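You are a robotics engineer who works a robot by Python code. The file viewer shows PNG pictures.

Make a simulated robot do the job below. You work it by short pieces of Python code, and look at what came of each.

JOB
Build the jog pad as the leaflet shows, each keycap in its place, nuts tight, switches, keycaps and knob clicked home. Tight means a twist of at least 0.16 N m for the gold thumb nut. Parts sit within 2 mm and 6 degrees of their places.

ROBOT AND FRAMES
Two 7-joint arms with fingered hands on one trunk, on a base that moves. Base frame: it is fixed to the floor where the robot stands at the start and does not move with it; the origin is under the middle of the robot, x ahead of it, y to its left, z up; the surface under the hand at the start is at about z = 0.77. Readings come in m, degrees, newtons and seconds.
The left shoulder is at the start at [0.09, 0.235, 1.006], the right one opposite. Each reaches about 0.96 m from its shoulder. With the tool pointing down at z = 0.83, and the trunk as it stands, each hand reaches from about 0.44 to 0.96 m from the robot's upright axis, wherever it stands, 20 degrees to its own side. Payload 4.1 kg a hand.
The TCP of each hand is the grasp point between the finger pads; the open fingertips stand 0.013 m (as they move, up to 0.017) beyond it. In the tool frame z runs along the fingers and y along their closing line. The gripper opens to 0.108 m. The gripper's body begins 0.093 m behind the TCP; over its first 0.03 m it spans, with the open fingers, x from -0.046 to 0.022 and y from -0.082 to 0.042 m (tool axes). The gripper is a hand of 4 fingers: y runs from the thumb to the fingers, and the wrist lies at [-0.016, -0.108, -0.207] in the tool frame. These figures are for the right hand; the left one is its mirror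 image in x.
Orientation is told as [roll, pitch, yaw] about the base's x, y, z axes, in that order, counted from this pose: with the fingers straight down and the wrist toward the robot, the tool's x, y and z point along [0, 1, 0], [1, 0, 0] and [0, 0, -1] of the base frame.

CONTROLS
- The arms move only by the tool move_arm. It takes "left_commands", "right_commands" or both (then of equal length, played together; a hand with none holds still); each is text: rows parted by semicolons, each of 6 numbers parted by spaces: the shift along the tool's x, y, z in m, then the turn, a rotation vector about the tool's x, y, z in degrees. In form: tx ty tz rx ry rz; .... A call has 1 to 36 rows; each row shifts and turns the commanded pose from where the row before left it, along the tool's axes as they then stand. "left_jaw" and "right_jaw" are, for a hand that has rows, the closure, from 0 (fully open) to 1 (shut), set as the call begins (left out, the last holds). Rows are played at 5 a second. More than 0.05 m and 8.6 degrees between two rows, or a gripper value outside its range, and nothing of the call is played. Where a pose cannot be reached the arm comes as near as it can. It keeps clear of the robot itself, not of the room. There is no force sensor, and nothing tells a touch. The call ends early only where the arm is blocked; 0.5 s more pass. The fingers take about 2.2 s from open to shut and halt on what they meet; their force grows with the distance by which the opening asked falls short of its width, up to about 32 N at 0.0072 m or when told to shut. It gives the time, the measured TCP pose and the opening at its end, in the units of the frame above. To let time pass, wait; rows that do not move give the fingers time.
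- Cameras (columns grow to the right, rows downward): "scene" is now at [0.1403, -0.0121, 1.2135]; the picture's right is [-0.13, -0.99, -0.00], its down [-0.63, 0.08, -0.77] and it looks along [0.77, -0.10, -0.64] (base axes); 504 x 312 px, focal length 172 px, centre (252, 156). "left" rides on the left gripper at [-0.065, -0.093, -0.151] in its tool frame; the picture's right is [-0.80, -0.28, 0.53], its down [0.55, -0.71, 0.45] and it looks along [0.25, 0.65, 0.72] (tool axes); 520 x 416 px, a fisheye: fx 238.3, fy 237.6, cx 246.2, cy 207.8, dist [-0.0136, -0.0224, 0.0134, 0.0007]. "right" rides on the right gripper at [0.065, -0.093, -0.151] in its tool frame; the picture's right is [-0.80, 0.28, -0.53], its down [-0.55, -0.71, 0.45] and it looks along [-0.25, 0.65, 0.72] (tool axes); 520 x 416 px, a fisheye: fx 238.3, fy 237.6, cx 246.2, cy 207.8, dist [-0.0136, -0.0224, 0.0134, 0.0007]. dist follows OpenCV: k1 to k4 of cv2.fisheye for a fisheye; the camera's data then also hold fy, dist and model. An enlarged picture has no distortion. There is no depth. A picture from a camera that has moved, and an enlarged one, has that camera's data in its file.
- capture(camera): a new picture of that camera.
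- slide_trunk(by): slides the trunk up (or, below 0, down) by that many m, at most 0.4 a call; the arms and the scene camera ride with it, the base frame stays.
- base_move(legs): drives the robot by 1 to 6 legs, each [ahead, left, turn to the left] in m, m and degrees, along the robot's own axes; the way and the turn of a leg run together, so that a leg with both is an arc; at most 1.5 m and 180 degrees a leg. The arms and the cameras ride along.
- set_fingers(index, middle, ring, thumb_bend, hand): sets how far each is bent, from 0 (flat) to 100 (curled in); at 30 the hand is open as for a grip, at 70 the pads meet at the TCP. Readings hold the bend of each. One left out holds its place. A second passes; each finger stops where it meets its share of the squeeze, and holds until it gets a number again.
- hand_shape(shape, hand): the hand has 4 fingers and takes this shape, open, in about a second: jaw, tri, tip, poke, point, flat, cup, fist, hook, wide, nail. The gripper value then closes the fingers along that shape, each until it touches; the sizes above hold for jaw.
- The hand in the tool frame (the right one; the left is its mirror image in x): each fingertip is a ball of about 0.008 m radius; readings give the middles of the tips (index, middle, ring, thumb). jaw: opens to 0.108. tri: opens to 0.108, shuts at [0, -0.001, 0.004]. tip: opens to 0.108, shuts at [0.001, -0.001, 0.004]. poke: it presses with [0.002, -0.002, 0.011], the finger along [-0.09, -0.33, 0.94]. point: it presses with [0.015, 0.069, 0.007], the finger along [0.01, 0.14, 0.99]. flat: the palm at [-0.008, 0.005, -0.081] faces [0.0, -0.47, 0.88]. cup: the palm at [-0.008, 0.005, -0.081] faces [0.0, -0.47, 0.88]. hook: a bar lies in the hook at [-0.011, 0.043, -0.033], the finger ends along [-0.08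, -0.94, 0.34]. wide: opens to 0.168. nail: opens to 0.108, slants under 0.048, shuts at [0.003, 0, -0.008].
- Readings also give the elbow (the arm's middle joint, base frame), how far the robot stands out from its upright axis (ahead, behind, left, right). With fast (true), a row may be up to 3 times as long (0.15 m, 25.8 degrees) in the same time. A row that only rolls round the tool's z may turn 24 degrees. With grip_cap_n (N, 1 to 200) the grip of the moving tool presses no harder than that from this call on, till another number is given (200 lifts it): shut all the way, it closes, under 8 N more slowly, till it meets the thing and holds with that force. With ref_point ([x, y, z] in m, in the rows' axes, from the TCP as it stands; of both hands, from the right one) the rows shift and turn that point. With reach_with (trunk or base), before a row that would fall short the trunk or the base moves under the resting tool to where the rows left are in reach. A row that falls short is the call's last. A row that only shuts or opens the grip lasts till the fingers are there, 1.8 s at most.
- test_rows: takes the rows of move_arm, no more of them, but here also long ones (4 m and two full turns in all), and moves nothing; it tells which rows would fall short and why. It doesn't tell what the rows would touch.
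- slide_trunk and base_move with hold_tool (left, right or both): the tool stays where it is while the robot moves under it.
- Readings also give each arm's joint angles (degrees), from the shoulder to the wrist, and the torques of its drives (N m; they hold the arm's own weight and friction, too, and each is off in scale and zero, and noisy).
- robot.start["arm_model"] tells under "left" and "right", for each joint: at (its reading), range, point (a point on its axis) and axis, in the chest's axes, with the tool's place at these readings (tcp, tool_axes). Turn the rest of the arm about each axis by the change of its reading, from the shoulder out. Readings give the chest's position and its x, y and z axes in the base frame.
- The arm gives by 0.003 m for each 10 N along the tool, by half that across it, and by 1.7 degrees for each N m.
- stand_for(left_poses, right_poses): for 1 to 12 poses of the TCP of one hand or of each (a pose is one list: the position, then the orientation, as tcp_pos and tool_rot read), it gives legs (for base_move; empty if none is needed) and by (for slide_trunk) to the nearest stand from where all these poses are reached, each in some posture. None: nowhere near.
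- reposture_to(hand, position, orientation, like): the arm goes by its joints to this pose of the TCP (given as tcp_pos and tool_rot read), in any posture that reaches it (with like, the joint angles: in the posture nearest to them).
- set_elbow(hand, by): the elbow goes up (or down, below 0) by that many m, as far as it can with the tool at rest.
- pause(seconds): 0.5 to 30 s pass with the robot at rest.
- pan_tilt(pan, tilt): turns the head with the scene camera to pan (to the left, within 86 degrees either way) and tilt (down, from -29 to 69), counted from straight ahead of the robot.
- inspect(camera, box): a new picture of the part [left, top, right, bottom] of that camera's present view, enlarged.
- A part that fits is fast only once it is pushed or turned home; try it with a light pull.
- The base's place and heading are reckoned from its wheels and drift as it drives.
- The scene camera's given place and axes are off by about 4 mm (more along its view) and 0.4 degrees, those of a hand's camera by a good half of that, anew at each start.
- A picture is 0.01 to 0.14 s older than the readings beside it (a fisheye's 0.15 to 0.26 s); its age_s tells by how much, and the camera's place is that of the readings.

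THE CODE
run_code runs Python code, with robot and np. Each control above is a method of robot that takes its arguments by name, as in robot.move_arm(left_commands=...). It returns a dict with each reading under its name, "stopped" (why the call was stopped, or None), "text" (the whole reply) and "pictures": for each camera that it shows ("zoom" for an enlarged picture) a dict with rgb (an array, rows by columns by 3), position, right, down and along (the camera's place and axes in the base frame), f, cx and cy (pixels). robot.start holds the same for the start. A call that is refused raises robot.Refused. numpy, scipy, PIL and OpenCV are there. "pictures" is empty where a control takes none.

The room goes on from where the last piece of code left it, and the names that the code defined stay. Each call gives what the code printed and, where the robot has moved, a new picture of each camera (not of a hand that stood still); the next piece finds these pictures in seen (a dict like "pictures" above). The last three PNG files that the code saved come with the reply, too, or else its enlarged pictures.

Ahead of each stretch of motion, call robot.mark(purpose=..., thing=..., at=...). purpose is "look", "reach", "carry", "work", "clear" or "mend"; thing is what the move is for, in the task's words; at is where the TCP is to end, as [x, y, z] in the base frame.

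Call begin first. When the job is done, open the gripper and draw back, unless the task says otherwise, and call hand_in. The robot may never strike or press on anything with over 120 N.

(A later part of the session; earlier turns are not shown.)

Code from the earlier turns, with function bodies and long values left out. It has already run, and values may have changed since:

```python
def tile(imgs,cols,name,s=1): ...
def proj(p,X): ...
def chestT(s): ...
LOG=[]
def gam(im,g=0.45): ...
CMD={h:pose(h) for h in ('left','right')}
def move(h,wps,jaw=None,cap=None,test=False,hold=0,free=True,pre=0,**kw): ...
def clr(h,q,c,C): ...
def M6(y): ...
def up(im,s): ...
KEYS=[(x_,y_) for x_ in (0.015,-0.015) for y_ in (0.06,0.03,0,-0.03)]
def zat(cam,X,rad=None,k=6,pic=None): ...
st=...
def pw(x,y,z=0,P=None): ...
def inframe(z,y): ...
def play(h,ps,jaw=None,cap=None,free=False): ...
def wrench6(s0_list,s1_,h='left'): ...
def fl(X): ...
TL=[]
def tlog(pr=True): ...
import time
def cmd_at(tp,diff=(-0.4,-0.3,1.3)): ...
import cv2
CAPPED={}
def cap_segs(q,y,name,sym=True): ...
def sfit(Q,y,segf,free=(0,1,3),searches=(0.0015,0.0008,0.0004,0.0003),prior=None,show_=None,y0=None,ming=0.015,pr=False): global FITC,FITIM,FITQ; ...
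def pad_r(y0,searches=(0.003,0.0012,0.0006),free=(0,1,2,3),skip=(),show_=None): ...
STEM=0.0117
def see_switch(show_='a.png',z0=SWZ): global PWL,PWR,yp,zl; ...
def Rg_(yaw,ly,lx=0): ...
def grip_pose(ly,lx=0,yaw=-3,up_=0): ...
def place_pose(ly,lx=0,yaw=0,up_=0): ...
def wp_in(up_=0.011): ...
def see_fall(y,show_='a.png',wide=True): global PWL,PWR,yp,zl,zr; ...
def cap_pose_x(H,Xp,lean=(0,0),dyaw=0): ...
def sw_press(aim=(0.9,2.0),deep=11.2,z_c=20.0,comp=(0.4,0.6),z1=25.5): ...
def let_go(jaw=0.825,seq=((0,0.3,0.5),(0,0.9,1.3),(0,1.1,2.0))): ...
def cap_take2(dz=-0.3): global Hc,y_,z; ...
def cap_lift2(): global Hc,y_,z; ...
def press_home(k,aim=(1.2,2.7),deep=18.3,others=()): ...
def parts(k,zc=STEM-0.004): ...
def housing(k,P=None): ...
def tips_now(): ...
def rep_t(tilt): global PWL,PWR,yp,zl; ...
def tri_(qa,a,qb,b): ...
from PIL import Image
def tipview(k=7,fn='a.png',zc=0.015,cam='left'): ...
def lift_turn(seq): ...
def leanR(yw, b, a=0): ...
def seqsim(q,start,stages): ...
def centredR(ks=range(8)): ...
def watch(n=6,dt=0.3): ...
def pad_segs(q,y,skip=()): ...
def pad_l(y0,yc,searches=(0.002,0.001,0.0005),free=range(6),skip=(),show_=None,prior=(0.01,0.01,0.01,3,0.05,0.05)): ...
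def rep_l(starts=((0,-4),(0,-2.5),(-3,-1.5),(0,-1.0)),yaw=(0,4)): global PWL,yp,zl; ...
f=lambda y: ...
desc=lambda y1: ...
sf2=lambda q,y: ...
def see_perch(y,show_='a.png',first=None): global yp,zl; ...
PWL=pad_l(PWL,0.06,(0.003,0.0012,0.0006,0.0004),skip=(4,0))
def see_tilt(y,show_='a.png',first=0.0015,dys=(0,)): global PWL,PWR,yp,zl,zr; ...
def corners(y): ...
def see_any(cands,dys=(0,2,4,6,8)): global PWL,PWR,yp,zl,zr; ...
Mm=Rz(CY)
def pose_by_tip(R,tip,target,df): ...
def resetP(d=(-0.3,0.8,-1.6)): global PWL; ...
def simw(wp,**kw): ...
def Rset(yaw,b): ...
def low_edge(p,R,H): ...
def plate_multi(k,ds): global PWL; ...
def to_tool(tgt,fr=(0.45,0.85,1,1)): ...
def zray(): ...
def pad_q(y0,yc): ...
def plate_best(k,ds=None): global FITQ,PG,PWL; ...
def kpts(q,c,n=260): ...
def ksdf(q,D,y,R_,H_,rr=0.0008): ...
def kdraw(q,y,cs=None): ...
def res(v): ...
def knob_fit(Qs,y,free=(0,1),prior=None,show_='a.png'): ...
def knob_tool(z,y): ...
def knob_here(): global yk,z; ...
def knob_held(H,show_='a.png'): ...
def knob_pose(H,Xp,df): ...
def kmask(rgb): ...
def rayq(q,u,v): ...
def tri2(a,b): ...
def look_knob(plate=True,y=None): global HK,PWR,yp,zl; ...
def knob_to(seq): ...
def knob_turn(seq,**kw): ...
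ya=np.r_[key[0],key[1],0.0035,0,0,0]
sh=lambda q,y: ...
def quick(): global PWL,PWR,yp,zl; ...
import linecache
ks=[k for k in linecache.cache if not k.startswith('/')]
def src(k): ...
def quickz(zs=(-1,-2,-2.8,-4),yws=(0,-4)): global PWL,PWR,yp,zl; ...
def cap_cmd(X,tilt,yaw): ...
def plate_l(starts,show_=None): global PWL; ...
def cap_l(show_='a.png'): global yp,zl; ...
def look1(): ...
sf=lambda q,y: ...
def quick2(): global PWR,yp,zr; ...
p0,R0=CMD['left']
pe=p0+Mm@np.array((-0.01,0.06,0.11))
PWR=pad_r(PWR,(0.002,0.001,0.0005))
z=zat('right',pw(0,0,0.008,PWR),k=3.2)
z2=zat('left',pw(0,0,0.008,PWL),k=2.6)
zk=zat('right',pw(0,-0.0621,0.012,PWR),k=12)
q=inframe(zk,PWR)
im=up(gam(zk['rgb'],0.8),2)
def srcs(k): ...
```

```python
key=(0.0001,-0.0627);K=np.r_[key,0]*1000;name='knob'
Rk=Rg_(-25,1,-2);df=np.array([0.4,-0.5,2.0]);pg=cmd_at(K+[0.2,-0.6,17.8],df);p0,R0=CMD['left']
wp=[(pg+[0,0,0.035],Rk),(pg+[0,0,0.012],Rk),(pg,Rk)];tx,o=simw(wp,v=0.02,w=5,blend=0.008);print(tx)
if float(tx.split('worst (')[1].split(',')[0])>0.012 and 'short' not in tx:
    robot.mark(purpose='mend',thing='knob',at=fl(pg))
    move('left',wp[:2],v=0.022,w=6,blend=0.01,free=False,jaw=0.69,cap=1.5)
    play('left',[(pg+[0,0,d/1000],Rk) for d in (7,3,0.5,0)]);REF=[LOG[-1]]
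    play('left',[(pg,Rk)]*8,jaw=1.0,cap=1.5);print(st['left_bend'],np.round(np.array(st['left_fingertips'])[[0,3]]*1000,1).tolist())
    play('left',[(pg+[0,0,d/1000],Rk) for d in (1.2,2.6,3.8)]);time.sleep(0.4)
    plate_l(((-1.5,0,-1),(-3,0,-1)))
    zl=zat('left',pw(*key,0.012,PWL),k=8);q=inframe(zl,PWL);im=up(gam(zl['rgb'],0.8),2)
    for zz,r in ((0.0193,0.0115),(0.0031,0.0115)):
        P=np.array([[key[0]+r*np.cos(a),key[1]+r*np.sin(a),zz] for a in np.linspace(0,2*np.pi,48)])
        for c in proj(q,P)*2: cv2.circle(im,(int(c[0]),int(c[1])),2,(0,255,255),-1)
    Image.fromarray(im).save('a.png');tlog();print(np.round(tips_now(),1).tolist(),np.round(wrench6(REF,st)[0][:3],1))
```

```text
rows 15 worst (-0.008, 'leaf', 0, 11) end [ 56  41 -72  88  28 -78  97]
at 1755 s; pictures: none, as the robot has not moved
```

```python
cand=[]
for yw,ly,lx in ((-25,10,4),(-25,14,6),(-28,12,8),(-25,10,10),(-25,16,10),(-30,16,6)):
    Rk=Rg_(yw,ly,lx);t=np.array([[0,19,3.9],[1.3,-19,2.8]])@(Mm.T@Rk).T;tp=np.r_[-t[:,:2].mean(0),13.2-t[:,2].mean()];pg=cmd_at(K+tp,df)
    wp=[(pg+[0,0,0.035],Rk),(pg+[0,0,0.014],Rk),(pg,Rk)];tx,o=simw(wp,v=0.022,w=6,blend=0.008);w_=float(tx.split('worst (')[1].split(',')[0]);print(yw,ly,lx,tx,np.round(t+tp,1).tolist())
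    if w_>0.012 and 'short' not in tx and (t+tp)[:,2].max()<17.3: cand=[Rk,pg,wp];break
if cand:
    robot.mark(purpose='mend',thing='knob',at=fl(pg))
    move('left',wp[:2],v=0.022,w=6,blend=0.01,free=False,jaw=0.69,cap=1.5)
    play('left',[(pg+[0,0,d/1000],Rk) for d in (8,3.5,0.7,0)]);REF=[LOG[-1]]
    play('left',[(pg,Rk)]*9,jaw=1.0,cap=1.5);print(st['left_bend'],np.round(np.array(st['left_fingertips'])[[0,3]]*1000,1).tolist())
    play('left',[(pg+[0,0,d/1000],Rk) for d in (1.2,2.6,3.8)]);time.sleep(0.4)
    plate_l(((-1.5,0,-1),(-3,0,-1)))
    zl=zat('left',pw(*key,0.012,PWL),k=8);q=inframe(zl,PWL);im=up(gam(zl['rgb'],0.8),2)
    for zz,r in ((0.0193,0.0115),(0.0031,0.0115)):
        P=np.array([[key[0]+r*np.cos(a),key[1]+r*np.sin(a),zz] for a in np.linspace(0,2*np.pi,48)])
        for c in proj(q,P)*2: cv2.circle(im,(int(c[0]),int(c[1])),2,(0,255,255),-1)
    Image.fromarray(im).save('a.png');tlog();print(np.round(tips_now(),1).tolist(),np.round(wrench6(REF,st)[0][:3],1))
```

```text
-25 10 4 rows 13 worst (0.01, 'leaf', 0, 8) end [ 51  45 -67  91  26 -70 100] [[16.9, -8.7, 13.0], [-16.9, 8.7, 13.4]]
-25 14 6 rows 13 worst (0.017, 'leaf', 0, 8) end [ 48  46 -65  92  24 -66 102] [[16.9, -8.7, 13.0], [-16.9, 8.7, 13.4]]
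t 1757.8 stopped None base [0.2738, -0.2487, -45.2] chest [0.2806, -0.2505, 1.196]
left [0.9674, -0.6125, 0.8169] vu [ 0.402  -0.6684  0.8169] [-15.1, -0.7, -14.7] w 0.0337 q [48.0, 46.2, -63.0, 93.9, 24.5, -67.5, 100.8]
  rows 12 err mm [-0.2 -0.6  0.3] deg [-0.18 -0.11  0.07] [57.0, 93.0, 95.0, 58.0]
t 1758.7 stopped None base [0.2738, -0.2487, -45.2] chest [0.2806, -0.2504, 1.1955]
left [0.9665, -0.6133, 0.8032] vu [ 0.401  -0.6691  0.8032] [-15.1, -0.8, -14.7] w 0.0337 q [47.8, 45.7, -64.4, 92.5, 23.6, -65.9, 101.7]
  rows 4 err mm [-1.1 -1.4  0.6] deg [-0.2  -0.2   0.07] [57.0, 93.0, 95.0, 58.0]
t 1761.3 stopped None base [0.2738, -0.2487, -45.2] chest [0.2807, -0.2505, 1.1955]
left [0.9664, -0.6133, 0.803] vu [ 0.4009 -0.6691  0.803 ] [-15.1, -0.8, -14.7] w 0.0211 q [47.8, 45.7, -64.4, 92.5, 23.6, -65.9, 101.7]
  rows 9 err mm [-1.2 -1.4  0.4] deg [-0.2  -0.2   0.07] [62.0, 95.0, 97.0, 62.0]
[62.0, 95.0, 97.0, 62.0] [[-1.1, 18.4, 4.1], [1.6, -19.3, 3.8]]
t 1762.4 stopped None base [0.2738, -0.2487, -45.2] chest [0.2807, -0.2505, 1.1955]
left [0.9677, -0.6139, 0.806] vu [ 0.4021 -0.6698  0.806 ] [-15.1, -0.8, -14.7] w 0.0226 q [47.9, 45.9, -64.1, 92.9, 23.9, -66.3, 101.5]
  rows 3 err mm [ 0.1 -2.  -0.4] deg [-0.2  -0.2   0.07] [61.0, 95.0, 97.0, 61.0]
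(-1.5, 0, -1) (910, 842, 0.044) [-1.01  0.5  -1.64] [10.3  -0.02 -0.1 ]
  tool in plate [  0.62 -63.5   19.94] cmd [ -0.23 -61.97  18.4 ] diff [ 0.85 -1.53  1.53] PWL [-1.01  0.5  -1.64] [10.3  -0.02 -0.1 ]
[[16.4, -9.6, 16.6], [-16.7, 7.8, 15.6]] [-0.4  0.9 -0. ]
at 1762 s; pictures: scene, left, a.png
```

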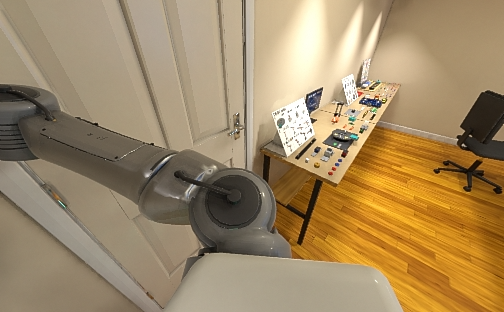

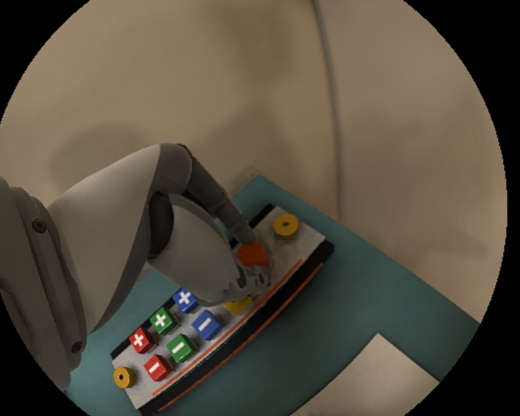

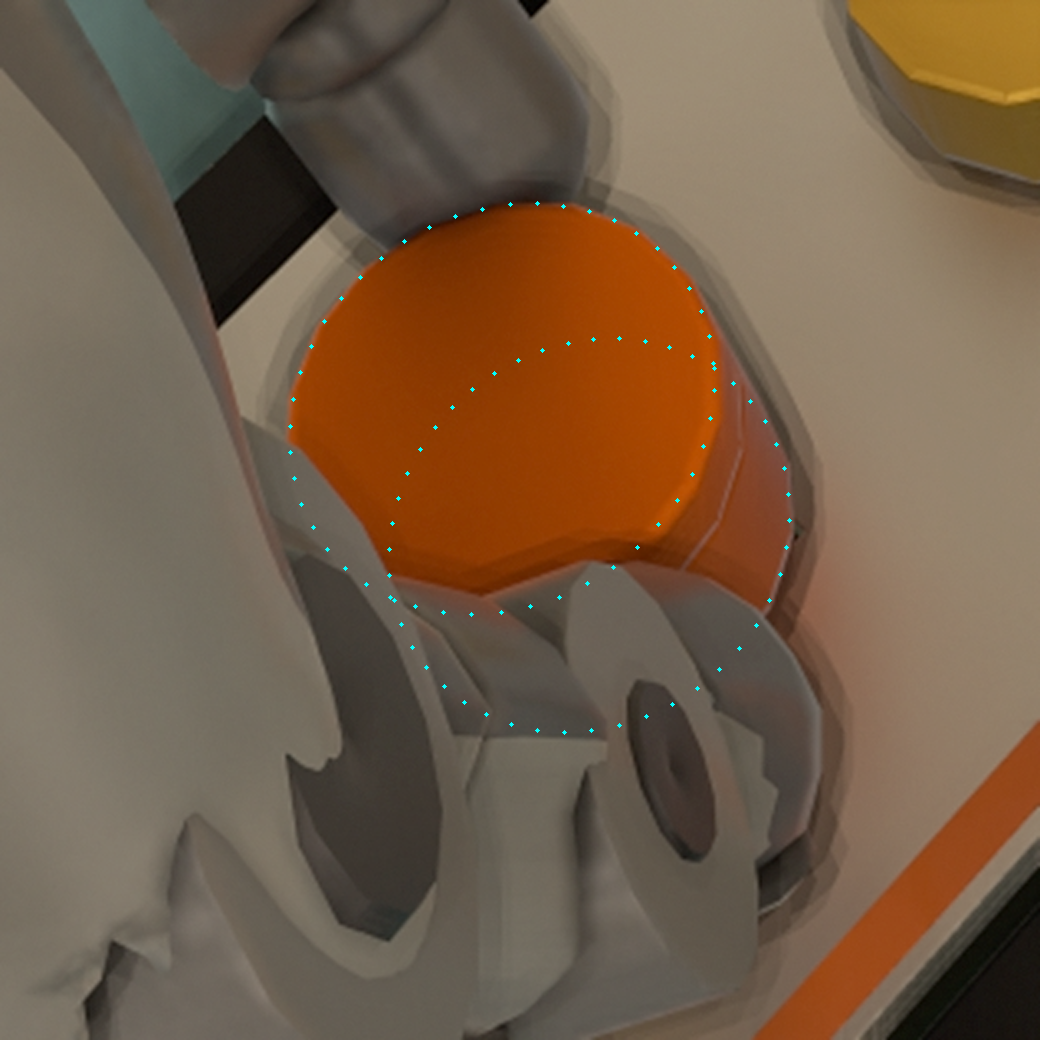

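```python
p0,R0=CMD['left'];pe=p0+Mm@np.array((-0.005,0.04,0.12))
print(simw([(p0+[0,0,0.05],R0),(pe,R0)],v=0.025,w=6,blend=0.02)[0])
robot.mark(purpose='clear',thing='knob',at=fl(pe))
play('left',[(p0+[0,0,d/1000],R0) for d in (0,0.5,3,9,18,28)],jaw=0.69,cap=1.5)
move('left',[(p0+[0,0,0.055],R0),(pe,R0)],v=0.022,w=6,blend=0.02,free=False,jaw=0.3,hold=2)
time.sleep(0.4);plate_l(((-1,0,-1),(-2.5,0,-1)))
for k in range(8):
    kk=KEYS[k];q=inframe(zat('left',pw(*kk,0.010,PWL),k=12),PWL)
    y=sfit([q],[*kk,STEM-0.004,0,0,0],lambda q,y:cap_segs(q,y,CAPPED[k]),free=(0,1,3),searches=(0.0008,0.0005,0.0003));print(k,CAPPED[k],np.round((y[:2]-kk)*1000,2),'yaw %.1f'%y[3],FITQ)
z2=zat('left',pw(0,-0.005,0.008,PWL),k=2.4);q=inframe(z2,PWL);im=up(gam(z2['rgb'],0.8),2)
P=np.array([[key[0]+0.0115*np.cos(a),key[1]+0.0115*np.sin(a),0.0193] for a in np.linspace(0,2*np.pi,16)])
for c in proj(q,P)*2: cv2.circle(im,(int(c[0]),int(c[1])),1,(0,255,255),-1)
Image.fromarray(im).save('a.png')
```

```text
rows 8 worst (-0.004, 'leaf', 0, 4) end [ 52  56 -58 110  34 -78 101]
t 1764.8 stopped None base [0.2738, -0.2487, -45.2] chest [0.2805, -0.2504, 1.1955]
left [0.9671, -0.613, 0.8349] vu [ 0.4017 -0.6689  0.8349] [-15.1, -0.8, -14.7] w 0.0336 q [49.3, 47.3, -62.7, 95.8, 26.1, -69.2, 100.6]
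  rows 6 err mm [-0.5 -1.1  0.5] deg [-0.2  -0.2   0.07] [57.0, 93.0, 95.0, 57.0]
t 1766.7 stopped None base [0.2738, -0.2487, -45.2] chest [0.2807, -0.2502, 1.1955]
left [0.9548, -0.5744, 0.9279] vu [ 0.3946 -0.629   0.9279] [-15.1, -0.8, -14.7] w 0.0781 q [51.6, 56.3, -57.8, 110.6, 33.5, -78.2, 100.5]
  rows 9 err mm [-0.8 -1.   1.5] deg [-0.2  -0.2   0.07] [41.0, 93.0, 95.0, 41.0]
(-1, 0, -1) (842, 713, 0.056) [-1.33  0.39 -1.97] [10.2  -0.02 -0.14]
(-2.5, 0, -1) (842, 713, 0.055) [-1.33  0.39 -1.97] [10.2  -0.02 -0.14]
0 redp [-0.05  0.07] yaw 1.4 (96, 96, 0.033)
1 greenp [-0.29  0.15] yaw -3.7 (8, 5, 0.081)
2 bluep [-0.05  0.06] yaw -0.5 (44, 36, 0.06)
3 yring [0.02 0.04] yaw 0.6 (96, 93, 0.037)
4 redm [-0.1   0.03] yaw 4.1 (90, 90, 0.032)
5 greenm [-0.05  0.01] yaw 0.2 (65, 63, 0.023)
6 bluem [-0.05 -0.  ] yaw 3.7 (36, 33, 0.025)
7 ydot [-0.02 -0.01] yaw -1.5 (80, 80, 0.026)
at 1767 s; pictures: scene, left, a.png
```

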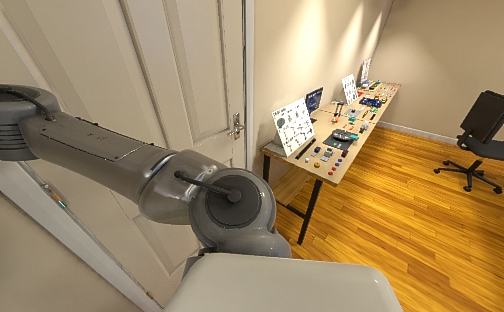

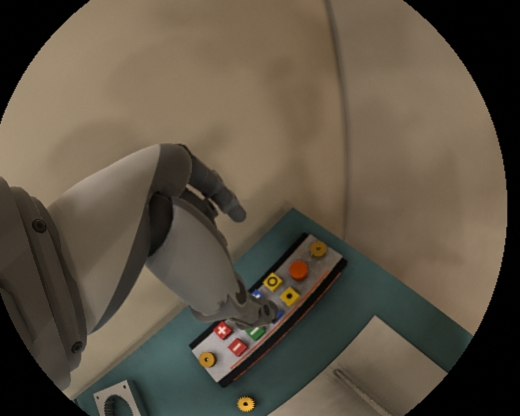

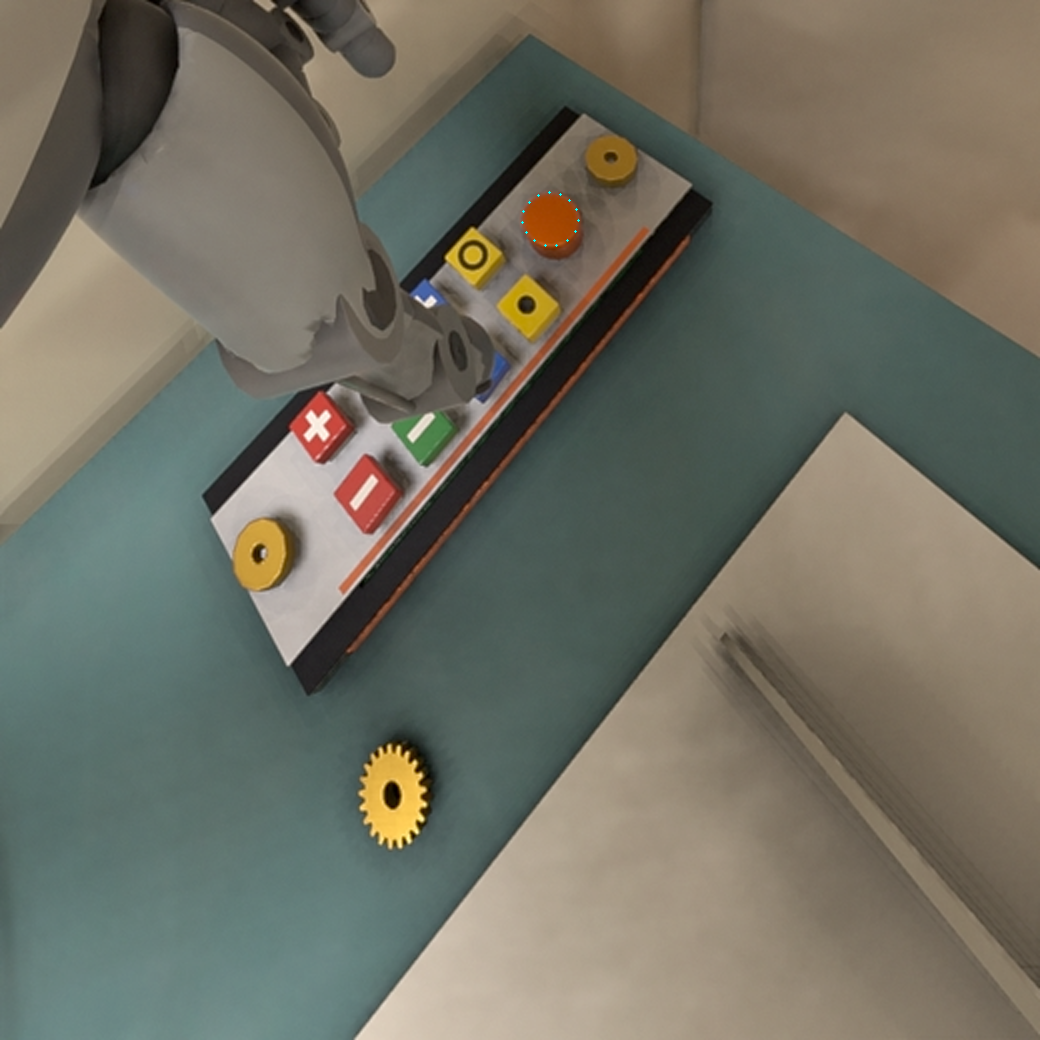

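```python
z3=zat('right',pw(0,0,0.008,PWR),k=3.2);A=up(gam(z['rgb'],0.8),2);B=up(gam(z3['rgb'],0.8),2)
g=lambda im:cv2.cvtColor(im[860:1030,150:1000],cv2.COLOR_RGB2GRAY).astype(np.float32)
print(cv2.phaseCorrelate(g(A),g(B)));tile([A,B],2,'a.png',0.8)
c_,C_=chestT(st); c_=c_+np.array([0.0025,0.0007,-0.0036]); print(clr('left',np.array(st['left_joint angles']),c_,C_))
```

```text
((-0.19051229026183591, 0.7472772687067959), 0.9747218833048157)
((0.008, 'leaf'), (0.073, 'leaf'), (0.042, 'back'))
at 1767 s; pictures: a.png
```

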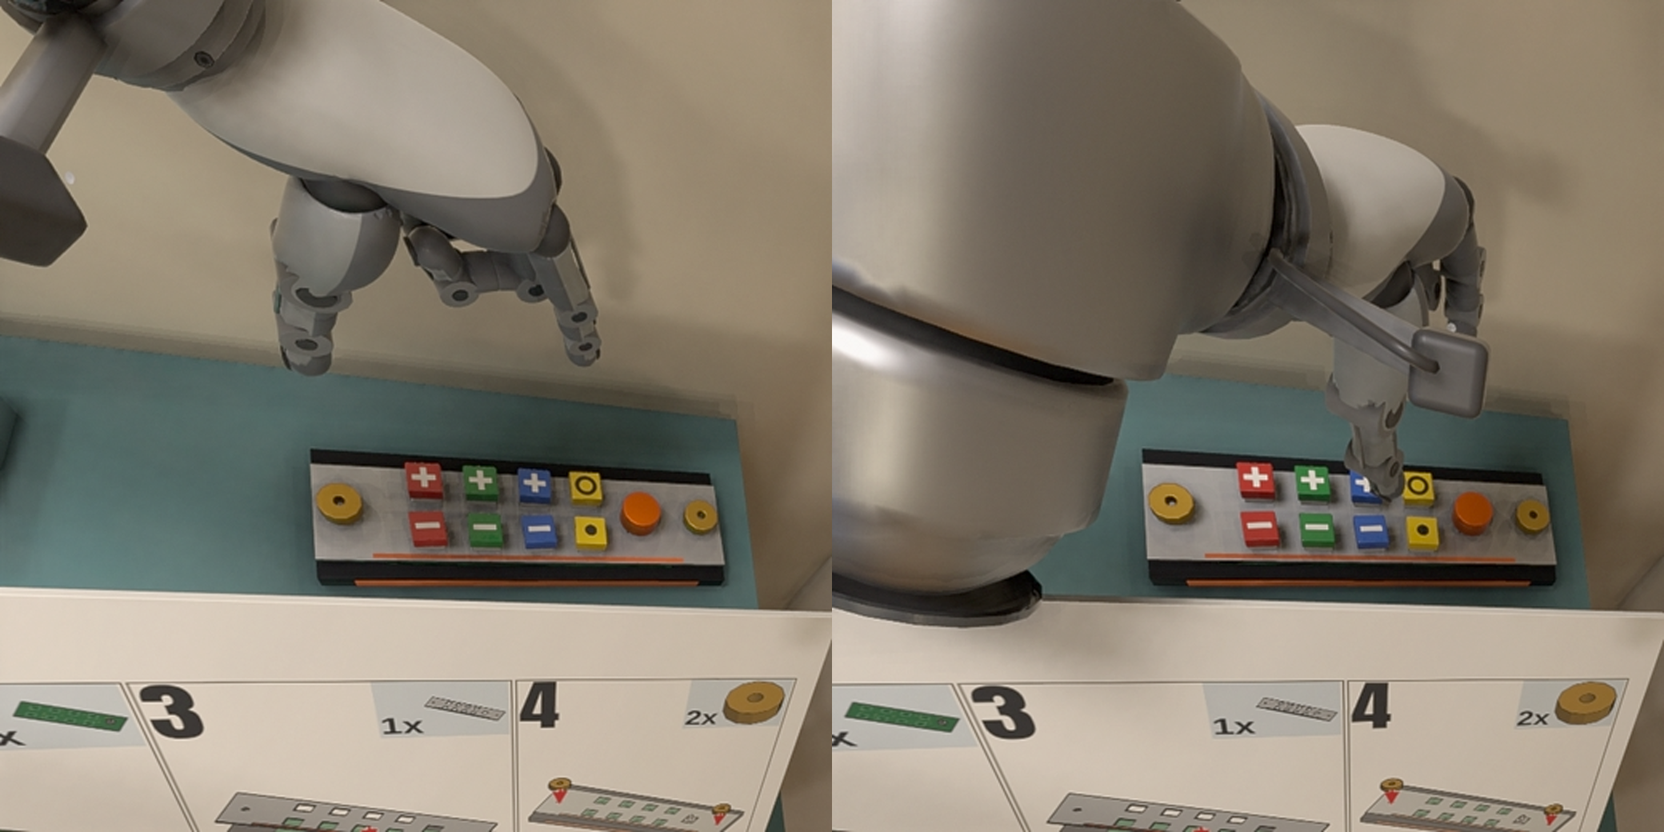

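Request:
hand_in()

```text
Handed in.
```

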